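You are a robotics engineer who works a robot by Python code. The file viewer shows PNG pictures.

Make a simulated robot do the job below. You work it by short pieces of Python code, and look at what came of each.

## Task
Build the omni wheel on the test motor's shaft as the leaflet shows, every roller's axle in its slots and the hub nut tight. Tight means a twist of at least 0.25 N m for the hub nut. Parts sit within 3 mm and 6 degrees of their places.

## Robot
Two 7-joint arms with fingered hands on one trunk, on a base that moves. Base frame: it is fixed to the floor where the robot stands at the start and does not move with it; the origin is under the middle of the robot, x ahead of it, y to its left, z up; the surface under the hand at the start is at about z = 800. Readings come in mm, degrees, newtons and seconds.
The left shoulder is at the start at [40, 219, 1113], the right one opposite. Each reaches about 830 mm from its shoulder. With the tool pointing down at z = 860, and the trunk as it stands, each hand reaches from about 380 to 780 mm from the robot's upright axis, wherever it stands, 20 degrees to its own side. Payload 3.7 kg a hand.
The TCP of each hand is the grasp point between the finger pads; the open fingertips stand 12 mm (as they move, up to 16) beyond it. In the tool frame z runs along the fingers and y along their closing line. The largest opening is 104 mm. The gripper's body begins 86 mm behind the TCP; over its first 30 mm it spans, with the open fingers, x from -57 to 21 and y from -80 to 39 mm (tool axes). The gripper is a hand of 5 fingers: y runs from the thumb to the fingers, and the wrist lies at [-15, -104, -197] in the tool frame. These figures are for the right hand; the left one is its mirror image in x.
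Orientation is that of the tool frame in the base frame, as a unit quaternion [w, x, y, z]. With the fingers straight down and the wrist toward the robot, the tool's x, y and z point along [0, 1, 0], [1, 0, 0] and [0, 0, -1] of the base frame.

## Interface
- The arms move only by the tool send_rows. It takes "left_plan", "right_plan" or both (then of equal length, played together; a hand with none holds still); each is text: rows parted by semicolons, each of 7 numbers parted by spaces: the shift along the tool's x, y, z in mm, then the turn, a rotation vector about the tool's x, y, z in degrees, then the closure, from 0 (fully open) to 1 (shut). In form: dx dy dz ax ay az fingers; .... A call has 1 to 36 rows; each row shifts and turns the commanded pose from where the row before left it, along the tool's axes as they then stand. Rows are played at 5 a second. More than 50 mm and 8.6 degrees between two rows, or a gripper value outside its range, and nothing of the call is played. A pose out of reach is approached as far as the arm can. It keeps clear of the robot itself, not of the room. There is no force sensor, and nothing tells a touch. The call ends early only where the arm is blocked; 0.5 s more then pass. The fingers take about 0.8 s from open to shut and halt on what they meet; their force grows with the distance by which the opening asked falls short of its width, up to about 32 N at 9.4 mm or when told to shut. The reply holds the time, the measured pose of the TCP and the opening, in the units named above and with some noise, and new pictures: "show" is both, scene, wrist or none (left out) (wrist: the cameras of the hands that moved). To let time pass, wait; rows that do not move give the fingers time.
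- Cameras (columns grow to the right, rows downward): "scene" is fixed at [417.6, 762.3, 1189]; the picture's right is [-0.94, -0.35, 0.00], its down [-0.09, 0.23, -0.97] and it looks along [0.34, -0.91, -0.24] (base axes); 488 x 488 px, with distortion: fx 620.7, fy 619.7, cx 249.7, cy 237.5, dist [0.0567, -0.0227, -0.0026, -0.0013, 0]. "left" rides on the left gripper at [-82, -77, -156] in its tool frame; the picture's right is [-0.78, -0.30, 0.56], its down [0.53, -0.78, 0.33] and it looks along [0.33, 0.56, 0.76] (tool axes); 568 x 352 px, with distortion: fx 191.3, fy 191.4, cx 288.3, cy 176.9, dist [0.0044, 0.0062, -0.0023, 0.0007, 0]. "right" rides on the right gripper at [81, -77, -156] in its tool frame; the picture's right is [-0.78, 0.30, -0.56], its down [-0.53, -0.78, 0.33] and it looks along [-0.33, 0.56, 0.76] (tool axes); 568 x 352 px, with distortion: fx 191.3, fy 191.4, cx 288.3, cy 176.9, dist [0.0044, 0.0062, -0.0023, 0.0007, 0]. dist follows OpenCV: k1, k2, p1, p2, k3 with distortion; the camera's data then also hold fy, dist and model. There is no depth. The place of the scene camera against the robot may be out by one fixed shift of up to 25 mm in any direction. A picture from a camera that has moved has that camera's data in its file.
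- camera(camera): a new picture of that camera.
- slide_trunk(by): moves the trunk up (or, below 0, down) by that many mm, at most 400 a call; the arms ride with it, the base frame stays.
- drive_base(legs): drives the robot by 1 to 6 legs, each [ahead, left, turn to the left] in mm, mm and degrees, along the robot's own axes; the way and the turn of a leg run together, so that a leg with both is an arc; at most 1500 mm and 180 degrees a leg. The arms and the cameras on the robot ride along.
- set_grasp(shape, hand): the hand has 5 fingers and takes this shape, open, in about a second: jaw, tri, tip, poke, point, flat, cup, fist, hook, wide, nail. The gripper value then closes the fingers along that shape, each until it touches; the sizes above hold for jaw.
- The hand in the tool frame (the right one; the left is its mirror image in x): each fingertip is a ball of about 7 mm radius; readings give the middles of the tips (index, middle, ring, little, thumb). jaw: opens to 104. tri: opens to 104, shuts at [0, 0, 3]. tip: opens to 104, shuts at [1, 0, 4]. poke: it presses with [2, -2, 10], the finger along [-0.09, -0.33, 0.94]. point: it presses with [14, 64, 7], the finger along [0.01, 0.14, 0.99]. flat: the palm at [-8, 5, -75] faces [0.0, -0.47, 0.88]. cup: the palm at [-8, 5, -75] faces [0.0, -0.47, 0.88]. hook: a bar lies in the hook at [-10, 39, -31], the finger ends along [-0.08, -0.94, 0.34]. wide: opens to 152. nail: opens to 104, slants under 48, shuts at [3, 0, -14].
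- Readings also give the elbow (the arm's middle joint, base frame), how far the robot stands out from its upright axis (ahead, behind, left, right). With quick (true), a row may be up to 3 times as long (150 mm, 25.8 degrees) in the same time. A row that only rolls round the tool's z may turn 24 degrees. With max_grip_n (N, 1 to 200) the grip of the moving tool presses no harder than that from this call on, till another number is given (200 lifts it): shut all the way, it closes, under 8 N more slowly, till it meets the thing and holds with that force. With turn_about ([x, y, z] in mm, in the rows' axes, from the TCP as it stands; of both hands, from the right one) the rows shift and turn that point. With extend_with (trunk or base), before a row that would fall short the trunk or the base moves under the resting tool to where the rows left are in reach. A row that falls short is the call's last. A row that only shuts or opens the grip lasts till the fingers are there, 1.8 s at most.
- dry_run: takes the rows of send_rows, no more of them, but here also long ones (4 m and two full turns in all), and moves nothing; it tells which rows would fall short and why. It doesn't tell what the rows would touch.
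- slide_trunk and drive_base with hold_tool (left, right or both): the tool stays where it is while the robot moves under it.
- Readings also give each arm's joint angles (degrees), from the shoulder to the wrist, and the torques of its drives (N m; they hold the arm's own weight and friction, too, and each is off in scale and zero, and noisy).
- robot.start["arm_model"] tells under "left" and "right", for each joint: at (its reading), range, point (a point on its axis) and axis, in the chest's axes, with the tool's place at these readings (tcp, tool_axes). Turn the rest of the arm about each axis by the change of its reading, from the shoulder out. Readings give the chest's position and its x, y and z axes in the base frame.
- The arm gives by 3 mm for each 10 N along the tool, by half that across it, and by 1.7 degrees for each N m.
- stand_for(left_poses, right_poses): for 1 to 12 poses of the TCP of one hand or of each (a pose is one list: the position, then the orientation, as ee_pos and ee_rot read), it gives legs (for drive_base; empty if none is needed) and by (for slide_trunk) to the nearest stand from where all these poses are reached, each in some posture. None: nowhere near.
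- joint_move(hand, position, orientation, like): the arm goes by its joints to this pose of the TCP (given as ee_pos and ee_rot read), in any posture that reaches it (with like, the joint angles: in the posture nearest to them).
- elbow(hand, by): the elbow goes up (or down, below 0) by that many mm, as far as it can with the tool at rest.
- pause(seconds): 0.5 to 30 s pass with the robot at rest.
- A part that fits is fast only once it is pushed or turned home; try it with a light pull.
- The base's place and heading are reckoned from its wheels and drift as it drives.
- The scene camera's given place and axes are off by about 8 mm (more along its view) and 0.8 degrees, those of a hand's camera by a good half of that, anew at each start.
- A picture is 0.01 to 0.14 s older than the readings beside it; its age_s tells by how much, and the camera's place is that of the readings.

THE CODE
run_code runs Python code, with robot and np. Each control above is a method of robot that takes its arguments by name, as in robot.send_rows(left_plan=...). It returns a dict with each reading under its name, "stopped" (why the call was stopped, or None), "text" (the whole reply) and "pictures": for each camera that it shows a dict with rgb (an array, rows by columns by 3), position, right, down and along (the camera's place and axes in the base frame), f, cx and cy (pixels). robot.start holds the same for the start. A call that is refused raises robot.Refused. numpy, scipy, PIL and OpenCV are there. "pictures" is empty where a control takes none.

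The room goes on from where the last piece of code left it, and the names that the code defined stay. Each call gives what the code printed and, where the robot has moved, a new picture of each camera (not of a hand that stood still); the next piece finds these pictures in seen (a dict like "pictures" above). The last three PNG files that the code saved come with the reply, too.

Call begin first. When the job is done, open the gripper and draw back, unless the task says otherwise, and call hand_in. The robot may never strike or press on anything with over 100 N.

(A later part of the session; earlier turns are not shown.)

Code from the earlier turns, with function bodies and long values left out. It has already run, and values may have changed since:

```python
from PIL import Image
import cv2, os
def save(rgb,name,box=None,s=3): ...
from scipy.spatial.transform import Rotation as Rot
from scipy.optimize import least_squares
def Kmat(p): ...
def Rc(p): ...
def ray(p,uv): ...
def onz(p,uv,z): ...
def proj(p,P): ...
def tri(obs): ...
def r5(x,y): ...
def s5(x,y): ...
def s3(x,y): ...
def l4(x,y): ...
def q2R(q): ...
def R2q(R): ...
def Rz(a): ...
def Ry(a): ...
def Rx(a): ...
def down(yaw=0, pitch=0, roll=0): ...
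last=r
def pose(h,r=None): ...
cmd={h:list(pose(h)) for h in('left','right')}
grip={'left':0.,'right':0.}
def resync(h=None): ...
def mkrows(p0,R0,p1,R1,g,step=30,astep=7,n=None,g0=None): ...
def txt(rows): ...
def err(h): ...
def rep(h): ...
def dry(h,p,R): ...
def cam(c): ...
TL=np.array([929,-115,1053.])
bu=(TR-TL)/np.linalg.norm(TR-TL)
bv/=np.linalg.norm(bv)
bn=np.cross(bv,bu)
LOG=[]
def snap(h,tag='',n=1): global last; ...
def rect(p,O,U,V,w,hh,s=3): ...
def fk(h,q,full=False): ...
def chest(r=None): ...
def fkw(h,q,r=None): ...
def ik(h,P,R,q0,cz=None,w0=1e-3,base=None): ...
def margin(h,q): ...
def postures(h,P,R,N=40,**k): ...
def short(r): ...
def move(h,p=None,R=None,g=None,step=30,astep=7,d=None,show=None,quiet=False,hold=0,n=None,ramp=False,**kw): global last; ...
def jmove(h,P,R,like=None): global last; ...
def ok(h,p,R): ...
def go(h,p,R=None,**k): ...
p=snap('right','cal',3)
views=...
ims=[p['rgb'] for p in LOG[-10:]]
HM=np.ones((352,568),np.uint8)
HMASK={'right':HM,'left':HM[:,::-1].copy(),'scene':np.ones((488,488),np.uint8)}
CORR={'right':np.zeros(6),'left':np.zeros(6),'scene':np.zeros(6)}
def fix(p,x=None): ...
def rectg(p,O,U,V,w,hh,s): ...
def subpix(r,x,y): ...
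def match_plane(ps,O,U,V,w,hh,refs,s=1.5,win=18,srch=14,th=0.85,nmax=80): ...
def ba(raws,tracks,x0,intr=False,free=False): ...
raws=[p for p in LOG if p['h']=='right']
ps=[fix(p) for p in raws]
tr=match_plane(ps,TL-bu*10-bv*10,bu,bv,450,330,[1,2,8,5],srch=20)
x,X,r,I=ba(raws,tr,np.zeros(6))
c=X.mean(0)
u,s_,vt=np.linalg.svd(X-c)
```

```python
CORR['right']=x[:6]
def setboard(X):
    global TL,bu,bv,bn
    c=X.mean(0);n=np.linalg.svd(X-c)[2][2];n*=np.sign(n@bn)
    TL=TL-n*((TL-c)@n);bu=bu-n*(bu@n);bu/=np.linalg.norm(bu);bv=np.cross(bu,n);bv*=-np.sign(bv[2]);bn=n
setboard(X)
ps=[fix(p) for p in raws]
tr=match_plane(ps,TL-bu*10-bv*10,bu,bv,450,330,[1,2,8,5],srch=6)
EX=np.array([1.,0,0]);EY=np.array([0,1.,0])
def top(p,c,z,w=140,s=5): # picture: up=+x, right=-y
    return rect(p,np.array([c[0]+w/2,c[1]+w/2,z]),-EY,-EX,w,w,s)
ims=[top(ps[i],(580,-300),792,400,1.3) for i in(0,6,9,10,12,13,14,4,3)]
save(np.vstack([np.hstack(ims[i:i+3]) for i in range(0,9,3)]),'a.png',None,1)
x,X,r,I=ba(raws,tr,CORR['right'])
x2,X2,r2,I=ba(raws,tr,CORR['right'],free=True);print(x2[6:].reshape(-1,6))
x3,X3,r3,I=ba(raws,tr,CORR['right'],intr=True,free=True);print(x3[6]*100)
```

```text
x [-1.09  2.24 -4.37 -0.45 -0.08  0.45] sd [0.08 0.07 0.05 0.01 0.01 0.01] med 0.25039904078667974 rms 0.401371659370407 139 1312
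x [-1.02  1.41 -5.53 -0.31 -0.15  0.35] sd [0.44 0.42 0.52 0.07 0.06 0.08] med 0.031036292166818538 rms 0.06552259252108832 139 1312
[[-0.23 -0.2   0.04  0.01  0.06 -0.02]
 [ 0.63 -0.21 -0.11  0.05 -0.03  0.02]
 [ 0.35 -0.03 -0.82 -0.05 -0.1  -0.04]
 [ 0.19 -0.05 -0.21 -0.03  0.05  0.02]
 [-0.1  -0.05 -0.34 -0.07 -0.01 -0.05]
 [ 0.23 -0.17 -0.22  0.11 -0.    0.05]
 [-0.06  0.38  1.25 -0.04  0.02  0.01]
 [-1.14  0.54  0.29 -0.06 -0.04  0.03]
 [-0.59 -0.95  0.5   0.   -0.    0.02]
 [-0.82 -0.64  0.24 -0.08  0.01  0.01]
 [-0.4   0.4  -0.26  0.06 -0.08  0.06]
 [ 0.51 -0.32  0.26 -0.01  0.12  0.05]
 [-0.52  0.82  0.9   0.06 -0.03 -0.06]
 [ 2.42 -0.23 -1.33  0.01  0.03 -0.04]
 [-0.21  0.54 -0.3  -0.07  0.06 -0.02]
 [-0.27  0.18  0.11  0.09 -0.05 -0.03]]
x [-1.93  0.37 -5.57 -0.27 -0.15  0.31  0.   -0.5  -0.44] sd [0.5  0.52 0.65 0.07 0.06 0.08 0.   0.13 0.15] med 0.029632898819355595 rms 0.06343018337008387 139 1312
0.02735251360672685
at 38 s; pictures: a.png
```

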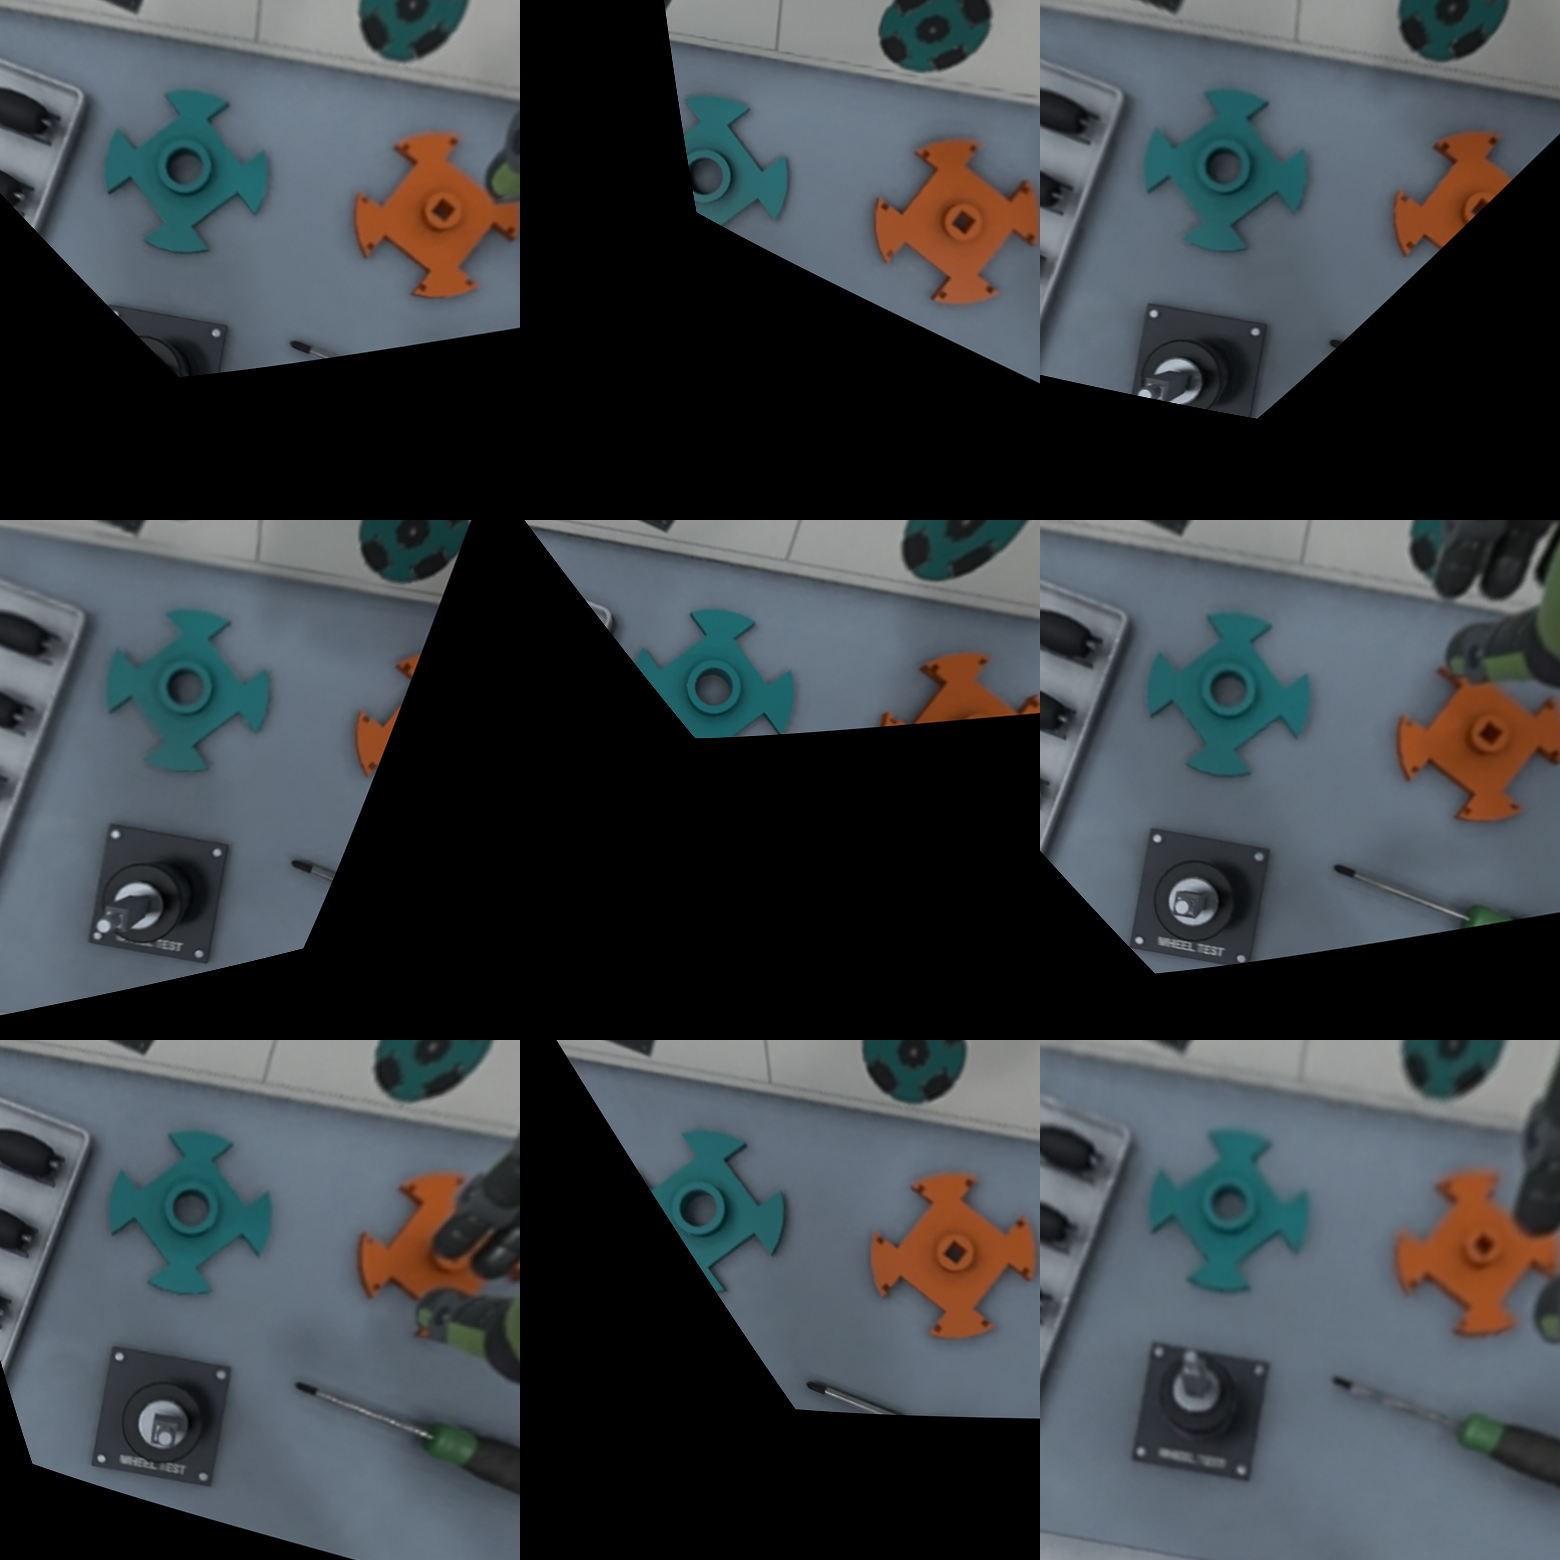

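```python
CORR['right']=x2[:6]
def refined(raws,x):
    z=x[-6*len(raws):].reshape(-1,6);out=[]
    for p,zz in zip(raws,z):
        q=fix(p,x[:6]);q['position']=q['position']+zz[:3];R=Rc(q)@Rot.from_rotvec(np.radians(zz[3:])).as_matrix();q['right'],q['down'],q['along']=R.T;out.append(q)
    return out
ps=refined(raws,x2)
trb=tr
trt=match_plane(ps,np.array([735,-150,802.]),-EY,-EX,380,310,[13,0,10,4],s=2.5,win=16,srch=14,th=0.85)
x2,X2,r2,I=ba(raws,trb+trt,CORR['right'],free=True)
Xt=X2[len(trb):]
k0=sum(len(t) for t in trb)
for t,P in zip(trt,Xt):
    print(P,len(t),np.abs(r2[k0:k0+len(t)]).mean().round(2));k0+=len(t)
```

```text
x [-1.33  1.58 -4.94 -0.3  -0.14  0.39] sd [0.39 0.36 0.46 0.06 0.06 0.07] med 0.04470658236180643 rms 0.20739306943064548 198 1826
[ 536.58 -191.93  806.6 ] 8 0.11
[ 453.75 -238.24  805.79] 5 0.12
[ 523.11 -266.57  806.08] 9 0.09
[ 461.67 -194.64  805.92] 4 0.09
[ 456.   -224.54  805.91] 4 0.13
[ 515.88 -322.53  805.48] 9 0.1
[ 511.26 -336.11  806.31] 7 0.26
[ 459.71 -202.94  805.77] 4 0.1
[ 587.49 -378.45  807.49] 6 0.08
[ 627.38 -185.55  803.31] 10 0.09
[ 695.2  -274.08  801.65] 15 0.23
[ 581.36 -380.49  798.13] 7 0.82
[ 527.26 -272.08  804.63] 9 0.11
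[ 695.07 -167.16  812.65] 11 0.09
[ 568.98 -422.6   808.52] 5 0.14
[ 556.35 -419.85  807.21] 4 0.07
[ 649.02 -413.49  807.56] 9 0.16
[ 665.21 -442.55  806.24] 8 0.19
[ 593.56 -391.02  807.77] 7 0.13
[ 661.83 -399.18  803.72] 11 0.15
[ 637.21 -203.32  806.03] 10 0.12
[ 561.35 -454.11  806.58] 5 0.11
[ 661.71 -408.12  807.5 ] 9 0.13
[ 594.69 -486.62  804.61] 5 0.18
[ 554.22 -411.45  807.29] 4 0.14
[ 625.57 -281.93  806.02] 11 0.14
[ 621.95 -376.53  807.35] 9 0.1
[ 601.89 -249.75  802.  ] 7 0.15
[ 682.26 -262.28  804.04] 14 0.17
[ 614.53 -294.79  802.38] 11 0.39
[ 588.68 -258.86  798.55] 9 0.29
[ 702.45 -229.74  800.68] 14 0.18
[ 571.52 -447.79  807.17] 4 0.12
[ 618.02 -388.35  810.27] 7 0.14
[ 633.93 -240.53  811.63] 12 0.32
[ 660.1  -301.98  798.68] 14 0.31
[ 635.96 -234.41  813.11] 12 0.31
[ 676.35 -191.51  798.28] 12 0.4
[ 593.75 -214.31  803.65] 9 0.2
[ 647.68 -254.22  812.94] 15 0.36
[ 650.54 -233.52  813.55] 13 0.15
[ 597.03 -427.74  817.1 ] 4 0.14
[ 665.19 -207.6   797.65] 11 0.43
[ 654.4  -245.04  811.33] 14 0.12
[ 685.84 -235.63  800.24] 15 0.59
[ 644.06 -232.23  813.43] 13 0.11
[ 603.12 -420.64  817.18] 4 0.08
[ 609.85 -415.77  817.89] 4 0.07
[ 630.94 -194.66  804.47] 10 0.52
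[ 651.23 -438.61  807.53] 5 0.11
[ 624.22 -239.91  812.16] 11 0.11
[ 641.17 -264.55  811.97] 14 0.35
[ 447.95 -253.57  805.83] 4 0.1
[ 600.78 -484.94  807.99] 4 0.12
[ 695.42 -499.91  809.77] 5 0.2
[ 650.25 -285.53  802.64] 5 0.19
[ 657.21 -259.13  811.  ] 9 0.31
[ 632.32 -258.24  812.96] 9 0.15
[ 686.5  -269.21  799.85] 15 0.39
at 38 s; pictures: none, as the robot has not moved
```

```python
CORR['right']=x2[:6]; ps=refined(raws,x2)
from PIL import ImageDraw
def grid(im,c,w,s,step=10,col=(255,255,0)):
    im=Image.fromarray(np.ascontiguousarray(im));d=ImageDraw.Draw(im);W=im.size[0]
    for X in np.arange(np.ceil((c[0]-w/2)/step)*step,c[0]+w/2,step):
        v=(c[0]+w/2-X)*s; d.line([(0,v),(8,v)],fill=col); d.text((10,v-5),'%d'%X,fill=col)
        for Y in np.arange(np.ceil((c[1]-w/2)/step)*step,c[1]+w/2,step):
            u=(c[1]+w/2-Y)*s; d.ellipse([u-1,v-1,u+1,v+1],fill=col)
    for Y in np.arange(np.ceil((c[1]-w/2)/step)*step,c[1]+w/2,step):
        u=(c[1]+w/2-Y)*s; d.line([(u,0),(u,8)],fill=col); d.text((u-10,10),'%d'%Y,fill=col)
    return np.array(im)
def bright(im,g=0.7): return (255*(im/255.)**g).astype(np.uint8)
def tile(ims,n,name='a.png'):
    ims=list(ims)
    while len(ims)%n: ims.append(ims[0]*0)
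    Image.fromarray(np.vstack([np.hstack(ims[i:i+n]) for i in range(0,len(ims),n)])).save(name)
c=(610,-430)
tile([grid(top(ps[i],c,807,140,5.5),c,140,5.5) for i in (4,6,11,7)],2)
def crop(p,P,r=40,s=8):
    u=proj(p,P)[0]; M=np.array([[s,0,-(u[0]-r)*s],[0,s,-(u[1]-r)*s]],float)
    return cv2.warpAffine(p['rgb'],M,(int(2*r*s),int(2*r*s)),flags=cv2.INTER_CUBIC)
tile([bright(crop(ps[i],[491,-224,880],40,6)) for i in (9,10,11,13,14,15)],3,'b.png')
```

```text
at 38 s; pictures: a.png, b.png
```

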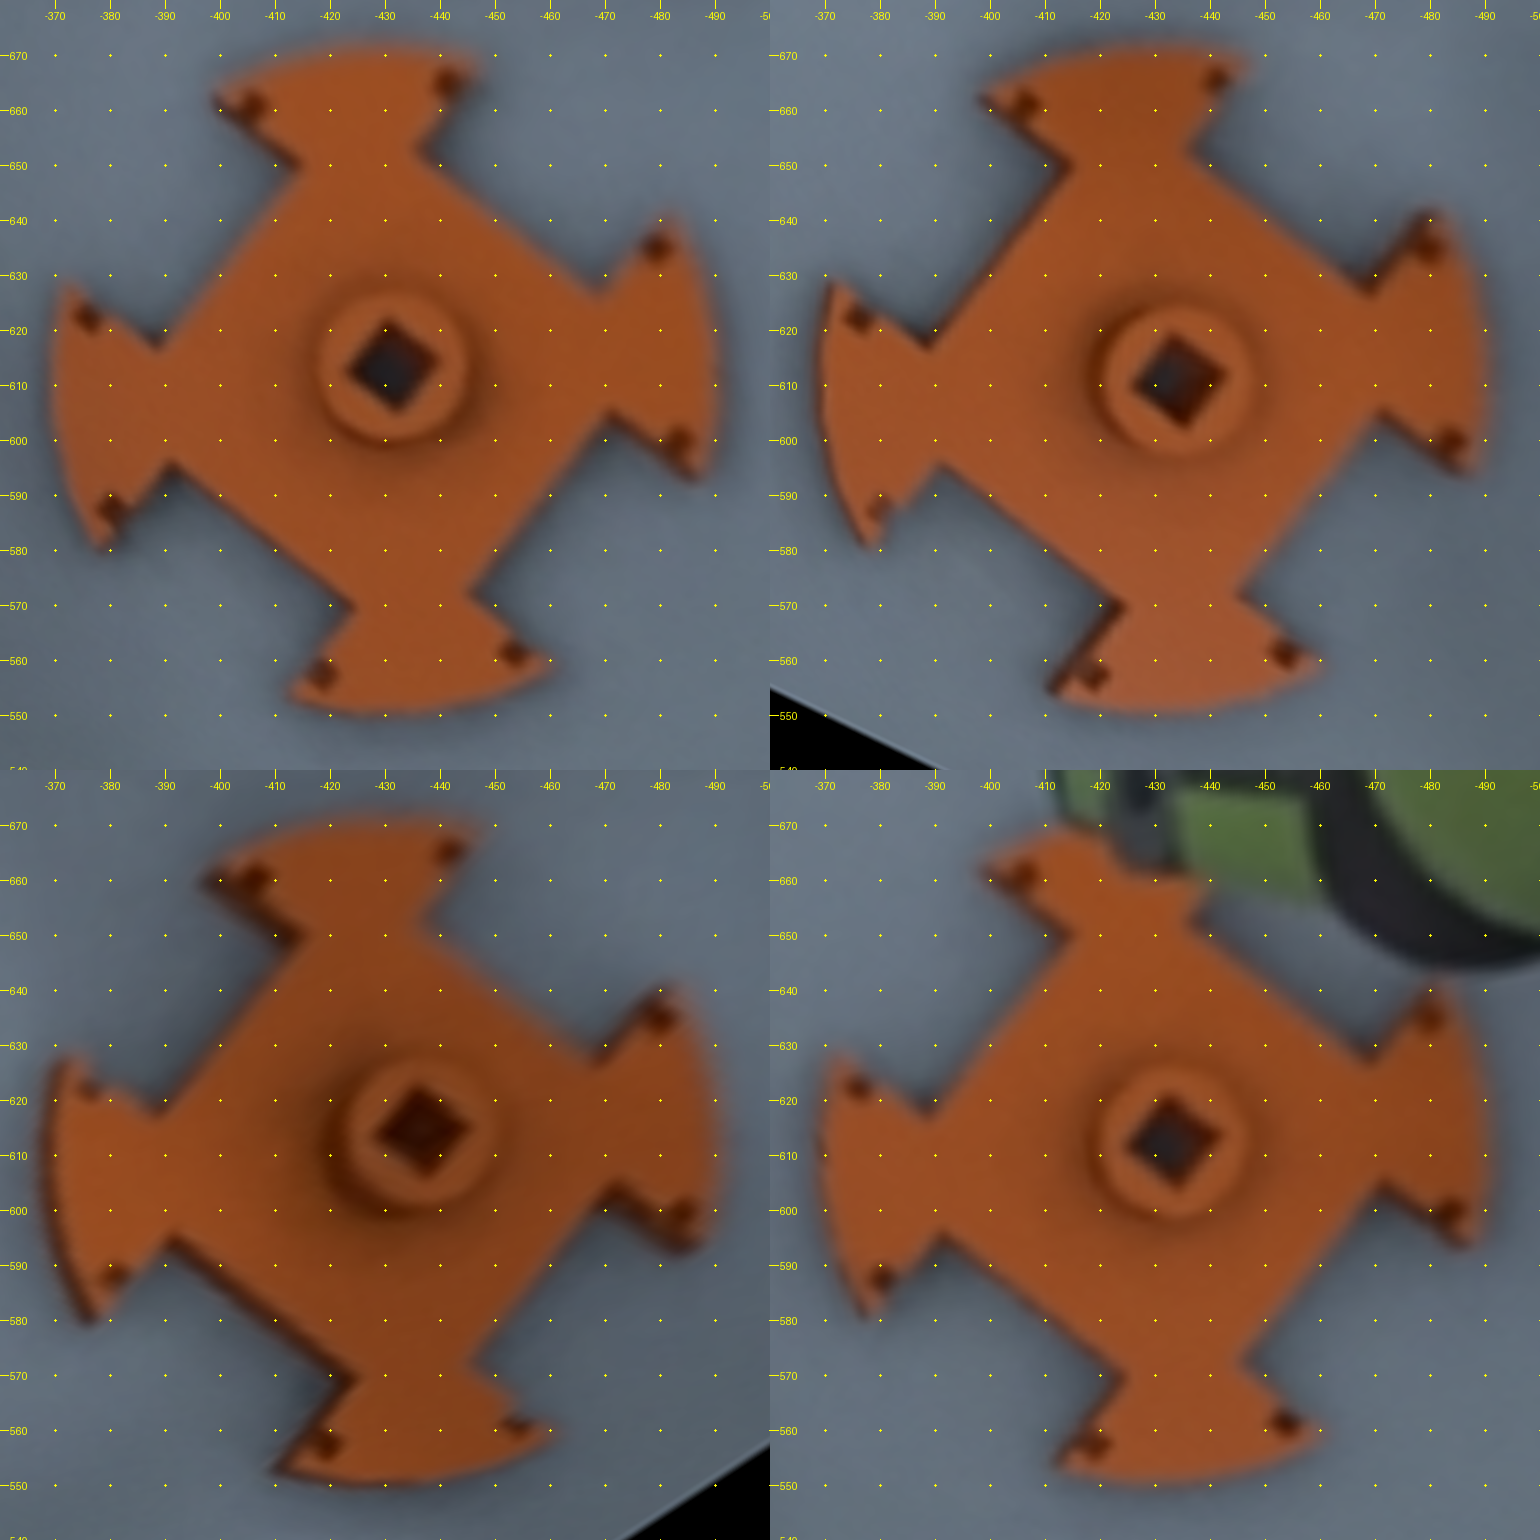

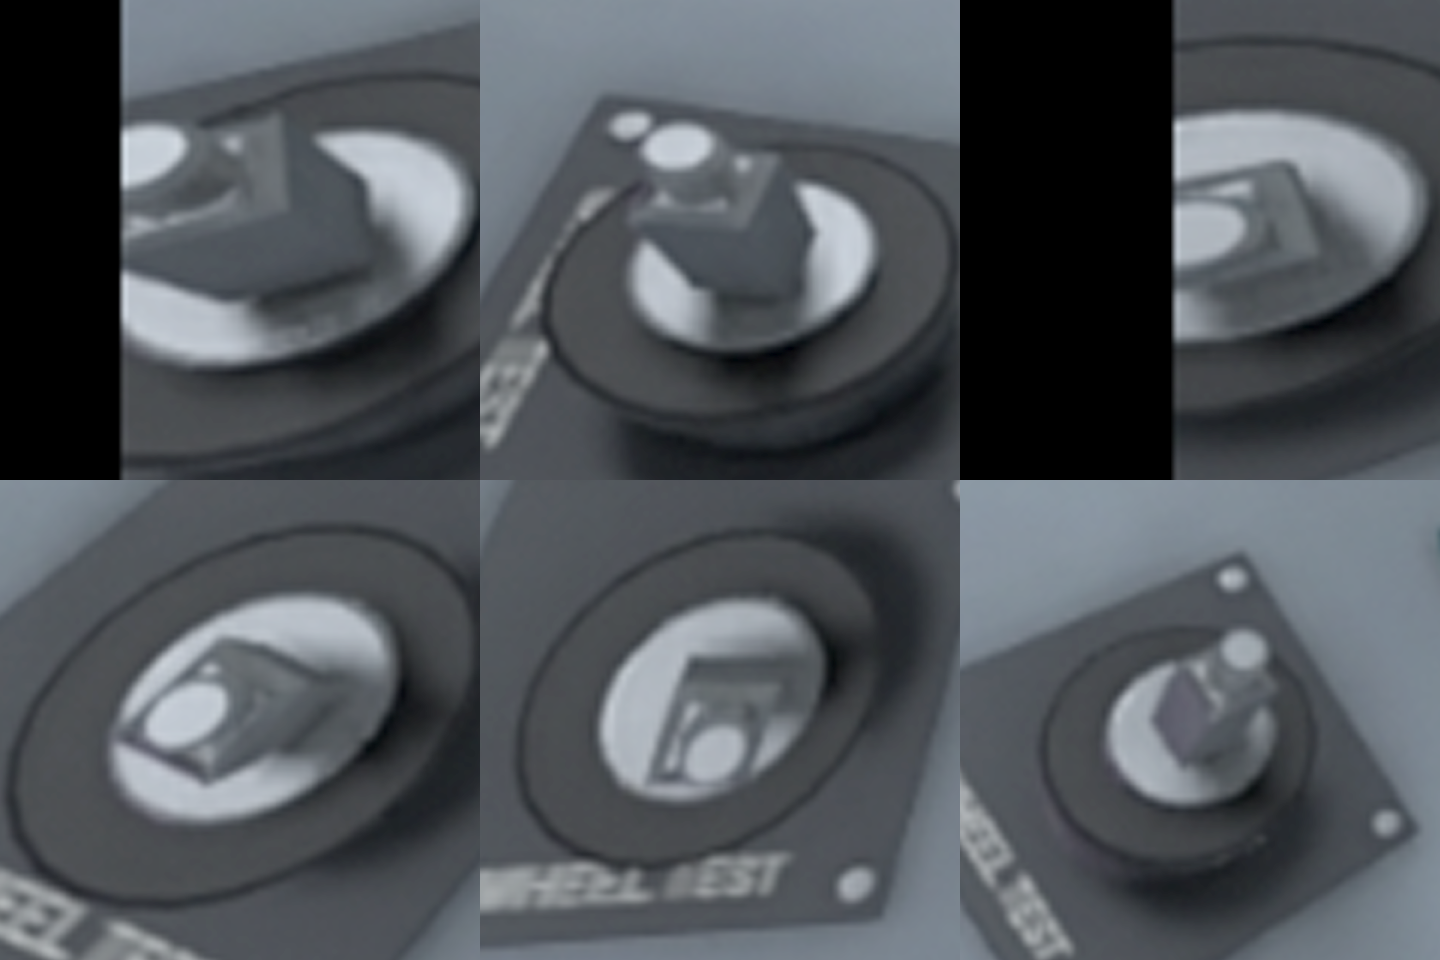

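```python
def uncrop(p,P,xy,r=40,s=8,k=0,n=3):
    u=proj(p,P)[0];W=2*r*s
    return u-r+(np.array(xy,float)-np.array([(k%n)*W,(k//n)*W]))/s
ids=(9,10,11,13,14,15);C0=[491,-224,880]
def T(d): 
    X,e=tri([(ps[ids[k]],uncrop(ps[ids[k]],C0,xy,40,6,k)) for k,xy in d.items()]);print(X,np.abs(e).max());return X
T({1:(678,147),3:(187,713),4:(717,755),5:(1243,649)})
T({1:(753,267),3:(255,708),4:(713,699),5:(1190,732)})
T({1:(750,281),3:(243,715),4:(697,697),5:(1178,745)})
c=(491,-223)
tile([grid(bright(top(ps[i],c,z,40,10)),c,40,10,5) for z in (858,902,915) for i in (10,13,14,15)],4)
```

```text
[ 492.77 -223.33  925.29] 0.8
[ 492.12 -223.01  860.33] 0.6
[ 490.83 -221.71  847.74] 1.6
at 38 s; pictures: a.png
```

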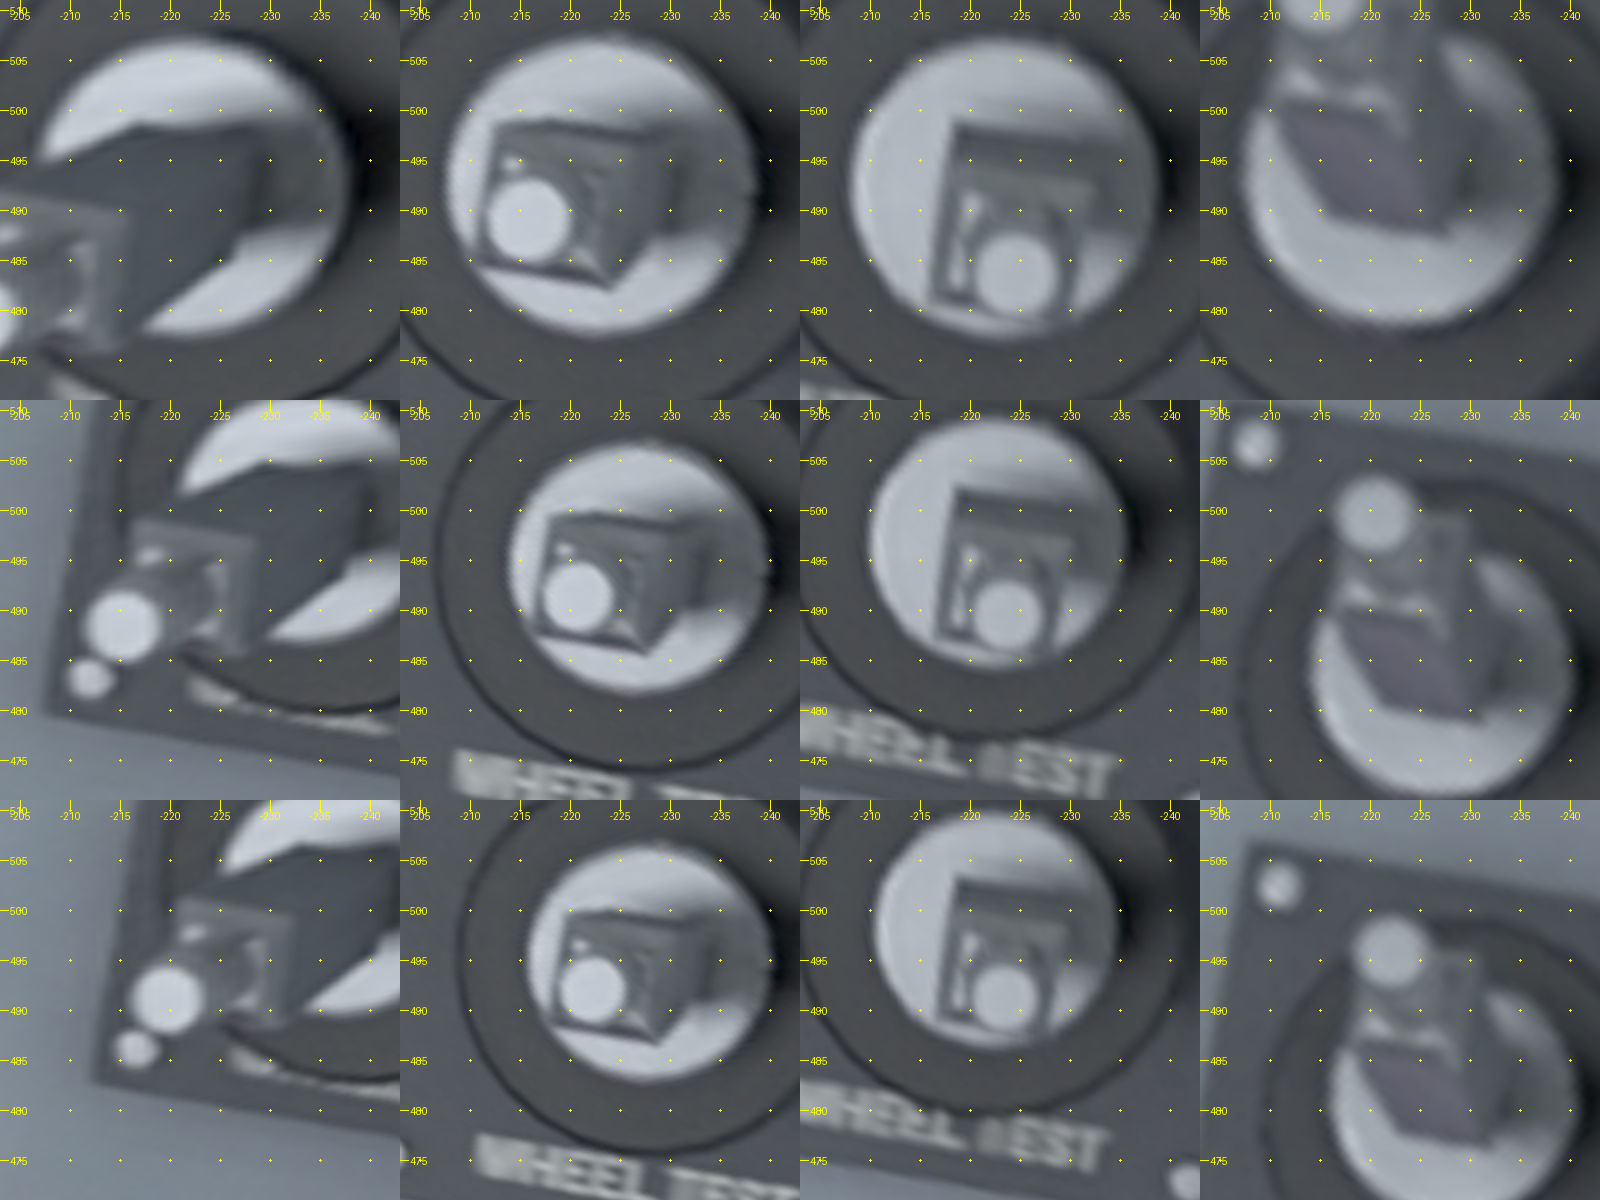

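```python
SH=np.array([492.7,-223.2]);SYAW=-10.2
RAWR=raws;TRB=trb;TRT=trt;XB=X2[:len(trb)];PSR=ps
setboard(XB)
go('right',[520,-450,1030],down(0),hold=0)
resync('left')
def settle(h,t=0.5):
    global last
    last=robot.pause(seconds=t)
n0=len(LOG)
views=[([620,40,1080],down(-20,5)),([640,-20,1020],down(-35,10)),([660,-60,1000],down(-50,10)),([660,-80,1000],down(-20,15)),([680,-80,1000],down(-30,20,-15)),([640,-80,1000],down(-40,0,15)),([620,-120,1000],down(-60,0,0)),([600,0,960],down(-20,0,0)),([640,60,940],down(10,0,0)),([740,110,960],down(0,15,0)),([760,180,960],down(-20,20,0))]
for P,R in views:
    try:
        go('left',P,R,g=0.9); settle('left'); snap('left','cal',2)
    except RuntimeError as e: print(P,e)
tile([p['rgb'] for p in LOG[n0:]],3)
```

```text
right pos [ 521.3 -447.3 1032.1] err [1.3 2.7 2.1] [ 0.41 -0.08 -0.16] w 10.0 q [76.1, 71.2, -49.8, 90.0, 75.3, -81.0, 14.7] t 39.9  
left pos [ 619.9   40.3 1081.2] err [-0.1  0.3  1.2] [ 0.1  -0.2   0.03] w 10.3 q [87.8, 16.2, -55.0, 75.6, 54.9, -86.2, 29.1] t 41.9  
left pos [ 639.6  -17.3 1020.3] err [-0.4  2.7  0.3] [ 0.23 -0.12 -0.1 ] w 10.9 q [80.1, 12.1, -55.5, 71.3, 56.0, -70.7, 14.9] t 43.6  
left pos [ 660.2  -58.6 1000.3] err [0.2 1.4 0.3] [-0.01 -0.38  0.21] w 10.9 q [81.3, 3.4, -53.2, 52.1, 66.9, -64.9, -10.5] t 45.1  
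left pos [ 658.8  -77.3 1001.9] err [-1.2  2.7  1.9] [-0.14 -0.25  0.1 ] w 10.9 q [79.5, 2.4, -61.7, 66.7, 36.5, -68.0, 38.2] t 47.0  
left pos [ 680.7  -76.3 1001.7] err [0.7 3.7 1.7] [-0.03 -0.1  -0.2 ] w 10.9 q [75.1, 5.3, -51.7, 57.9, 59.3, -51.9, 12.7] t 48.6  
left pos [ 640.6  -77.7 1000.8] err [0.6 2.3 0.8] [ 0.12 -0.29  0.01] w 10.9 q [88.5, -2.7, -68.7, 54.9, 53.9, -72.8, 10.3] t 50.8  
left pos [ 618.3 -117.3 1001.7] err [-1.7  2.7  1.7] [-0.19 -0.17 -0.2 ] w 10.9 q [92.5, -6.8, -70.5, 36.7, 87.5, -67.7, -18.9] t 52.6  
left pos [601.9   3.9 960.7] err [1.9 3.9 0.7] [-0.38 -0.26  0.05] w 10.9 q [92.3, 18.7, -85.3, 79.5, 65.8, -67.6, 45.1] t 54.8  
left pos [638.   64.  941.2] err [-2.   4.   1.2] [-0.06 -0.25 -0.02] w 10.9 q [92.8, 17.1, -89.6, 72.9, 57.8, -76.9, 69.3] t 56.8  
left pos [739.2 113.6 960.3] err [-0.8  3.6  0.3] [-0.02  0.05  0.16] w 10.9 q [90.5, 18.6, -87.8, 58.3, 50.8, -54.3, 51.9] t 58.6  
left pos [759.9 182.5 960. ] err [-0.1  2.5  0. ] [ 0.01 -0.35 -0.08] w 10.9 q [85.2, 28.1, -80.2, 51.5, 78.0, -35.8, 4.7] t 60.2
at 61 s; pictures: scene, right, left, a.png
```

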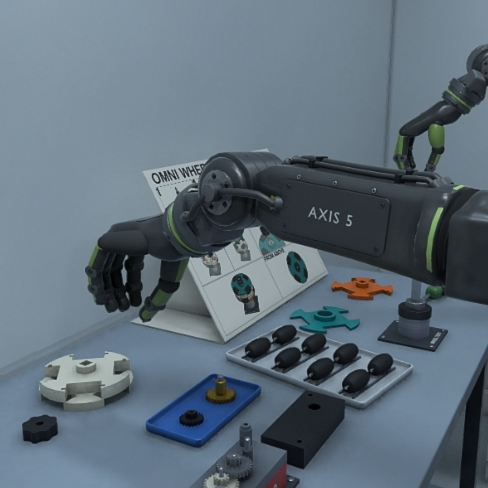

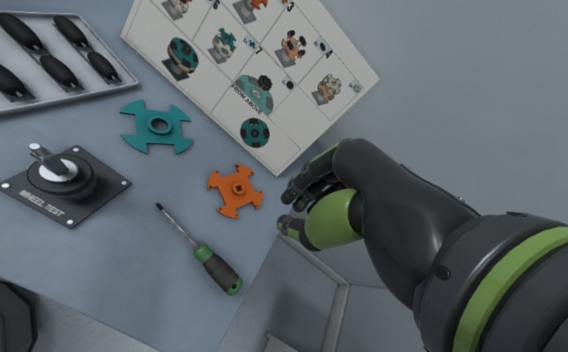

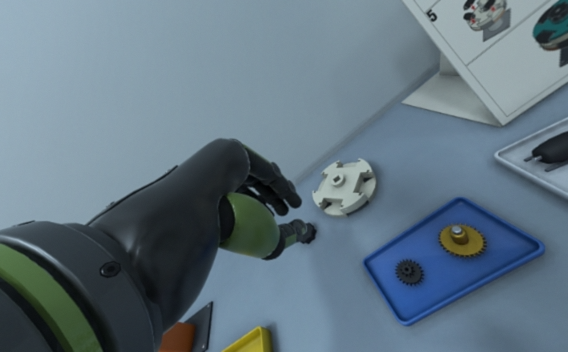

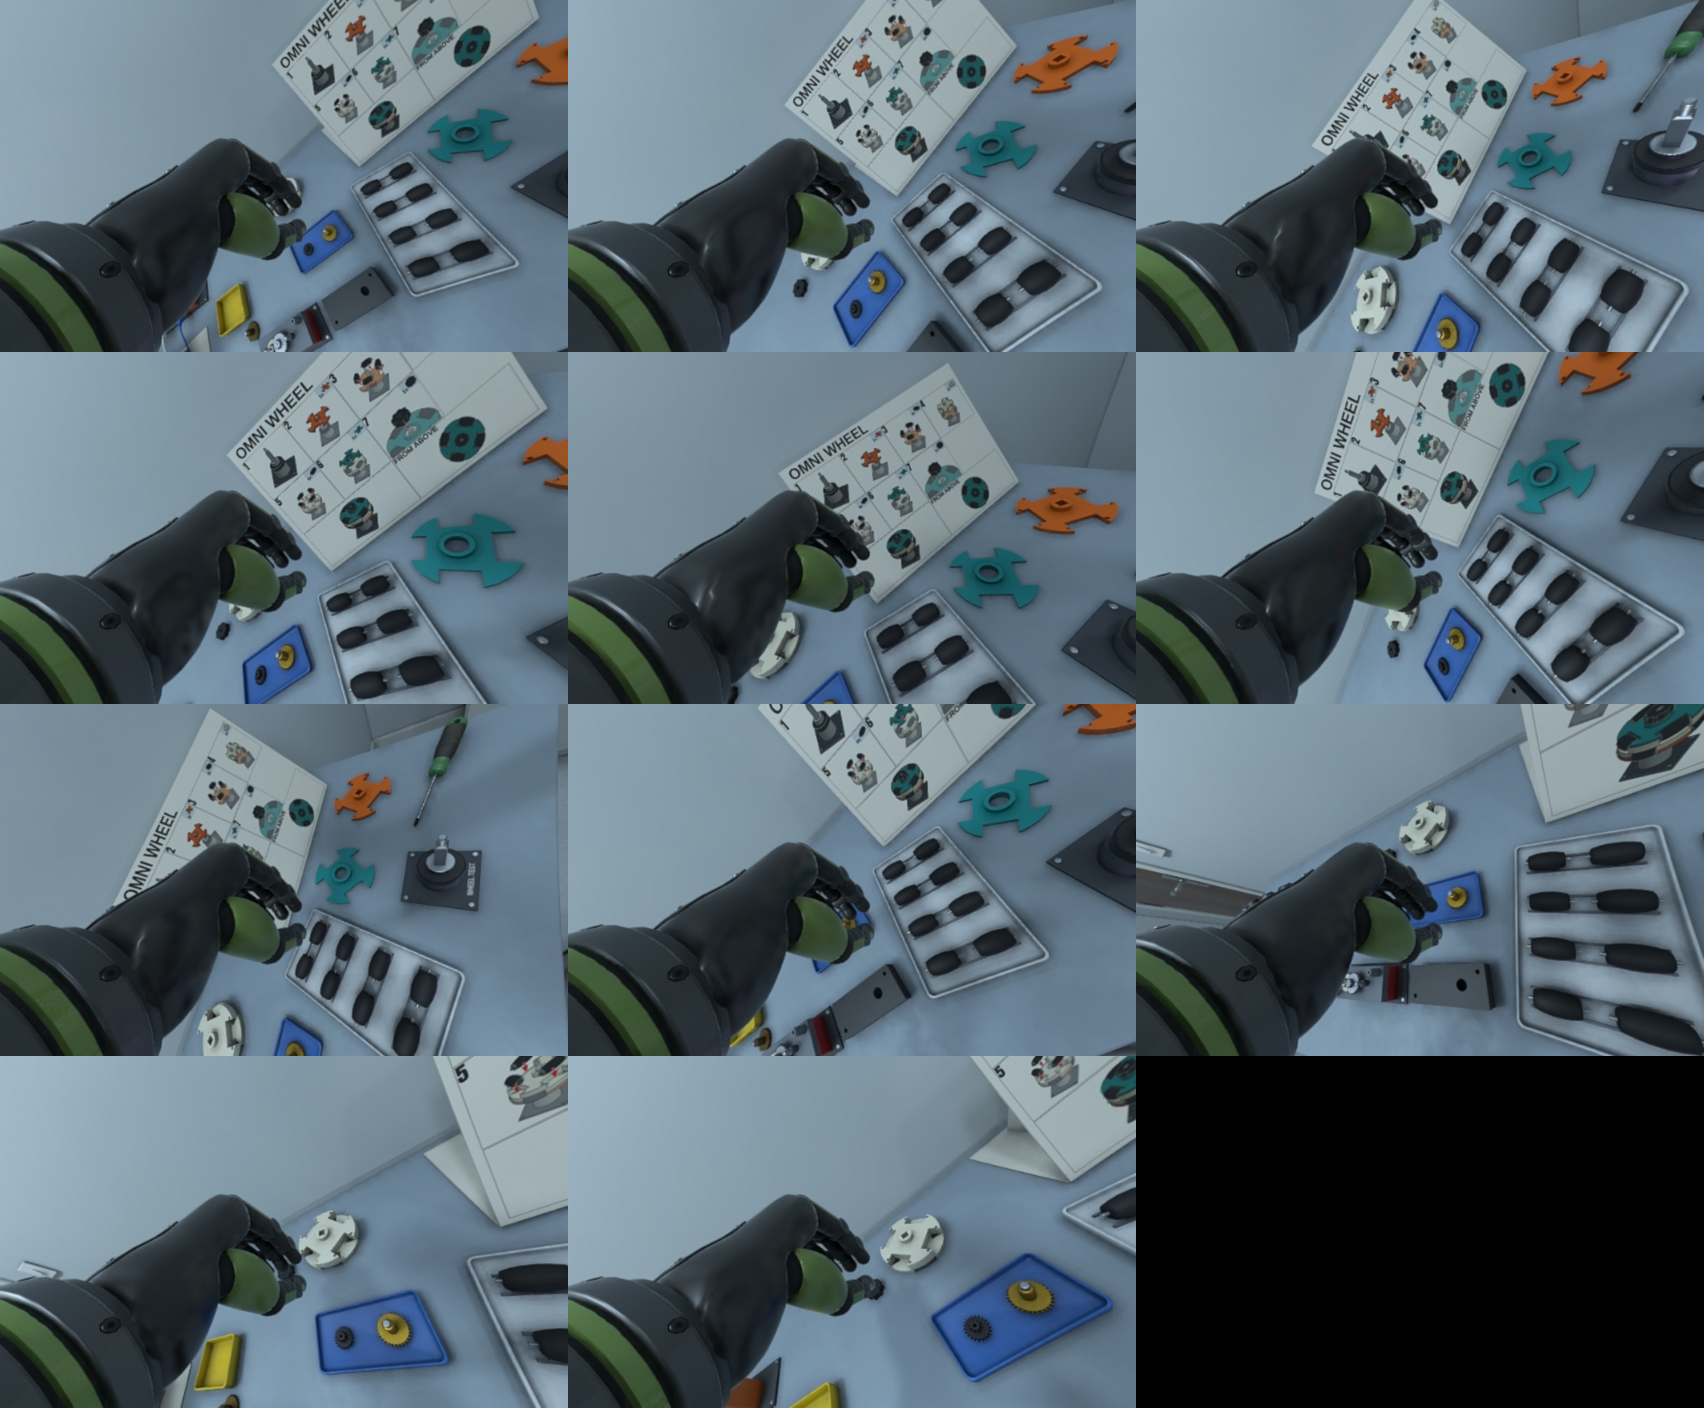

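```python
BO=TL-bu*10-bv*10
def mosaic(ps,O,U,V,w,hh,s):
    acc=0;wt=0
    for p in ps:
        g,m=rectg(p,O,U,V,w,hh,s)
        m=cv2.erode(m.astype(np.uint8),np.ones((9,9),np.uint8))
        if m.sum()<1000: continue
        g=g/np.percentile(g[m>0],70)*150
        d=cv2.distanceTransform(m,cv2.DIST_L2,3);ww=np.clip(d/30,0,1)/np.linalg.norm(p['position']-(O+U*w/2+V*hh/2))**4*1e10
        acc=acc+g*ww;wt=wt+ww
    return (acc/np.maximum(wt,1e-9)).astype(np.float32),wt>1e-3
MB,MBm=mosaic(PSR,BO,bu,bv,450,330,1.5)
MBs=cv2.GaussianBlur(MB,(0,0),1.0)
mm=np.zeros(MB.shape,np.uint8);mm[45:440,40:620]=1
BC=cv2.goodFeaturesToTrack(MBs,150,0.02,18,mask=mm,blockSize=18)[:,0].astype(int)
def board_obs(p,srch=12,th=0.85,win=18,s=1.5):
    g,m=rectg(p,BO,bu,bv,450,330,s);g=cv2.GaussianBlur(g,(0,0),1.0);out=[]
    pad=srch;g=cv2.copyMakeBorder(g,pad,pad,pad,pad,cv2.BORDER_REPLICATE);m=np.pad(m,pad)
    for x,y in BC:
        T_=MBs[y-win:y+win+1,x-win:x+win+1];W=win+srch;x1,y1=x+pad,y+pad
        r=cv2.matchTemplate(g[y1-W:y1+W+1,x1-W:x1+W+1],T_,cv2.TM_CCOEFF_NORMED)
        yy,xx=np.unravel_index(r.argmax(),r.shape)
        if r.max()<th or min(xx,yy)==0 or max(xx,yy)==2*srch: continue
        X,Y=x1+xx-srch,y1+yy-srch
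        if not m[Y-win:Y+win+1,X-win:X+win+1].all(): continue
        a,b=subpix(r,xx,yy)
        out.append((BO+bu*x/s+bv*y/s,proj(p,BO+bu*(x+a-srch)/s+bv*(y+b-srch)/s)[0]))
    return out
def shifted(q,z):
    q=dict(q);q['position']=q['position']+z[:3];R=Rc(q)@Rot.from_rotvec(np.radians(z[3:])).as_matrix();q['right'],q['down'],q['along']=R.T;return q
def rob(r): return np.sign(r)*np.sqrt(2*(np.sqrt(1+r*r)-1))
def handeye(raws,obs,x0,sp=.6,sa=.08):
    nv=len(raws);O=[(np.array([a for a,b in o]),np.array([b for a,b in o])) for o in obs]
    def res(x): return [ (proj(shifted(fix(p,x[:6]),x[6+6*i:12+6*i]),O[i][0])-O[i][1]).ravel() for i,p in enumerate(raws)]
    def f(x): return np.r_[rob(np.concatenate(res(x))/0.15),(x[6:].reshape(nv,6)/np.array([sp]*3+[sa]*3)).ravel()]
    o=least_squares(f,np.r_[x0,np.zeros(6*nv)],max_nfev=30);r=np.concatenate(res(o.x))
    print(o.x[:6],np.sqrt(np.diag(np.linalg.inv(o.jac.T@o.jac)))[:6],'med',np.median(np.abs(r)));print(o.x[6:].reshape(nv,6));return o.x
RAWL=LOG[n0:]
for it,sr in enumerate((24,6)):
    obs=[board_obs(fix(p),sr) for p in RAWL[:8]];print([len(o) for o in obs])
    xl=handeye(RAWL[:8],obs,CORR['left']);CORR['left']=xl[:6]
save(np.clip(MB,0,255).astype(np.uint8),'a.png',None,2)
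```

```text
[96, 109, 98, 106, 110, 92, 62, 39]
[-3.49 -0.77  2.99  0.49  0.2  -0.2 ] [0.27 0.26 0.24 0.04 0.03 0.03] med 0.0430017603973738
[[-0.29 -0.63 -0.16 -0.02 -0.06 -0.04]
 [-0.06  1.02 -0.41 -0.03 -0.   -0.02]
 [ 0.01 -0.45  0.05 -0.    0.04  0.06]
 [ 0.72  0.18  0.61 -0.   -0.05 -0.03]
 [ 0.55 -0.23  0.32  0.03  0.03 -0.05]
 [ 0.55  0.14  0.39  0.05 -0.02  0.04]
 [-1.31  0.2  -0.58  0.01  0.08  0.04]
 [-0.41  0.35  0.24 -0.03 -0.01  0.01]]
[96, 109, 98, 106, 110, 93, 62, 39]
[-3.55 -0.84  2.95  0.48  0.2  -0.2 ] [0.26 0.26 0.24 0.04 0.03 0.03] med 0.04152621821069147
[[-0.19 -0.49 -0.16 -0.02 -0.04 -0.05]
 [-0.15  0.98 -0.44 -0.04 -0.01 -0.02]
 [ 0.05 -0.46  0.08 -0.01  0.04  0.06]
 [ 0.75  0.18  0.69 -0.01 -0.04 -0.02]
 [ 0.56 -0.21  0.34  0.03  0.03 -0.05]
 [ 0.46  0.08  0.27  0.05 -0.05  0.04]
 [-1.37  0.27 -0.56  0.01  0.08  0.04]
 [-0.36  0.37  0.21 -0.03 -0.    0.01]]
at 61 s; pictures: a.png
```

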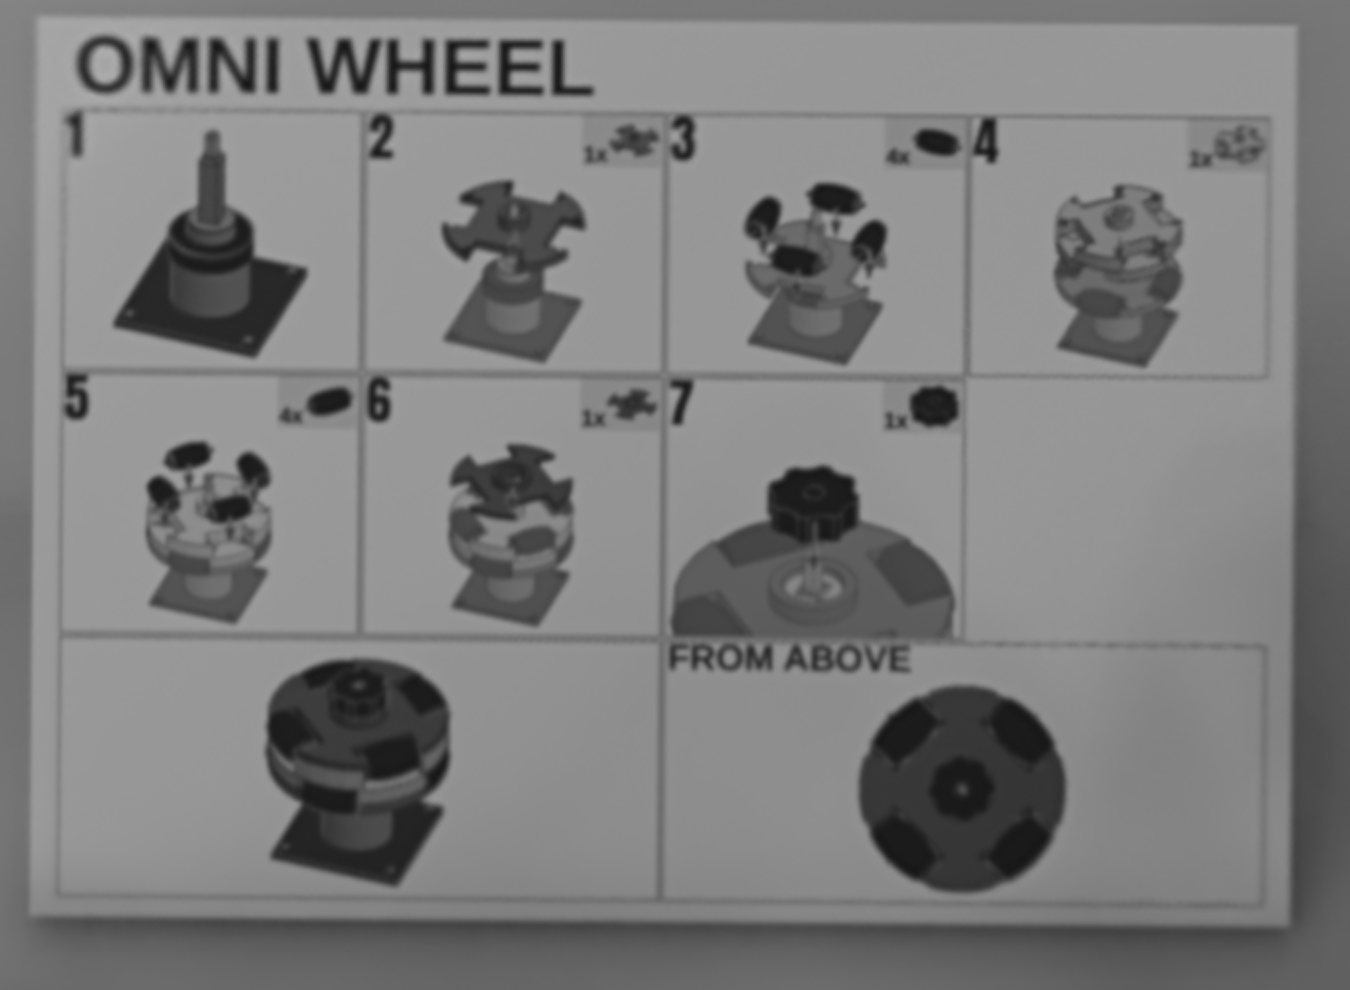

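```python
def localize(p,sp=.7,sa=.08,srch=8,extra=None,verbose=True,pre=None):
    q=fix(p) if pre is None else pre
    o=board_obs(q,srch)+(extra or [])
    if len(o)<6:
        if verbose: print('no landmarks',len(o))
        return q
    X=np.array([a for a,b in o]);U=np.array([b for a,b in o])
    f=lambda z: np.r_[rob((proj(shifted(q,z),X)-U).ravel()/0.15),z/np.array([sp]*3+[sa]*3)]
    z=least_squares(f,np.zeros(6)).x; q=shifted(q,z); q['z']=z
    if verbose: print('loc',p['h'],len(o),z,np.median(np.abs(proj(q,X)-U)).round(2))
    return q
PSL=[localize(p) for p in RAWL]
c=(615,-62)
tile([grid(bright(top(p,c,812,260,3)),c,260,3,20) for p in (PSL[2],PSL[5],PSL[8],PSR[15])],2)
c=(875,135)
tile([grid(top(p,c,826,150,5),c,150,5,10) for p in (PSL[9],PSL[10])],2,'b.png')
```

```text
loc left 96 [-0.28 -0.53 -0.14 -0.02 -0.05 -0.05] 0.04
loc left 109 [-0.15  1.03 -0.5  -0.03 -0.02 -0.02] 0.04
loc left 98 [ 0.05 -0.47  0.14 -0.01  0.05  0.05] 0.04
loc left 106 [ 0.77  0.16  0.7  -0.01 -0.04 -0.02] 0.04
loc left 110 [ 0.57 -0.21  0.38  0.03  0.03 -0.05] 0.05
loc left 93 [ 0.48  0.08  0.3   0.05 -0.04  0.04] 0.04
loc left 62 [-1.52  0.24 -0.65  0.01  0.06  0.03] 0.05
loc left 39 [-0.39  0.41  0.21 -0.02 -0.    0.01] 0.04
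loc left 7 [ 0.5   0.13  0.19  0.03 -0.06 -0.  ] 0.05
no landmarks 2
no landmarks 5
at 61 s; pictures: a.png, b.png
```

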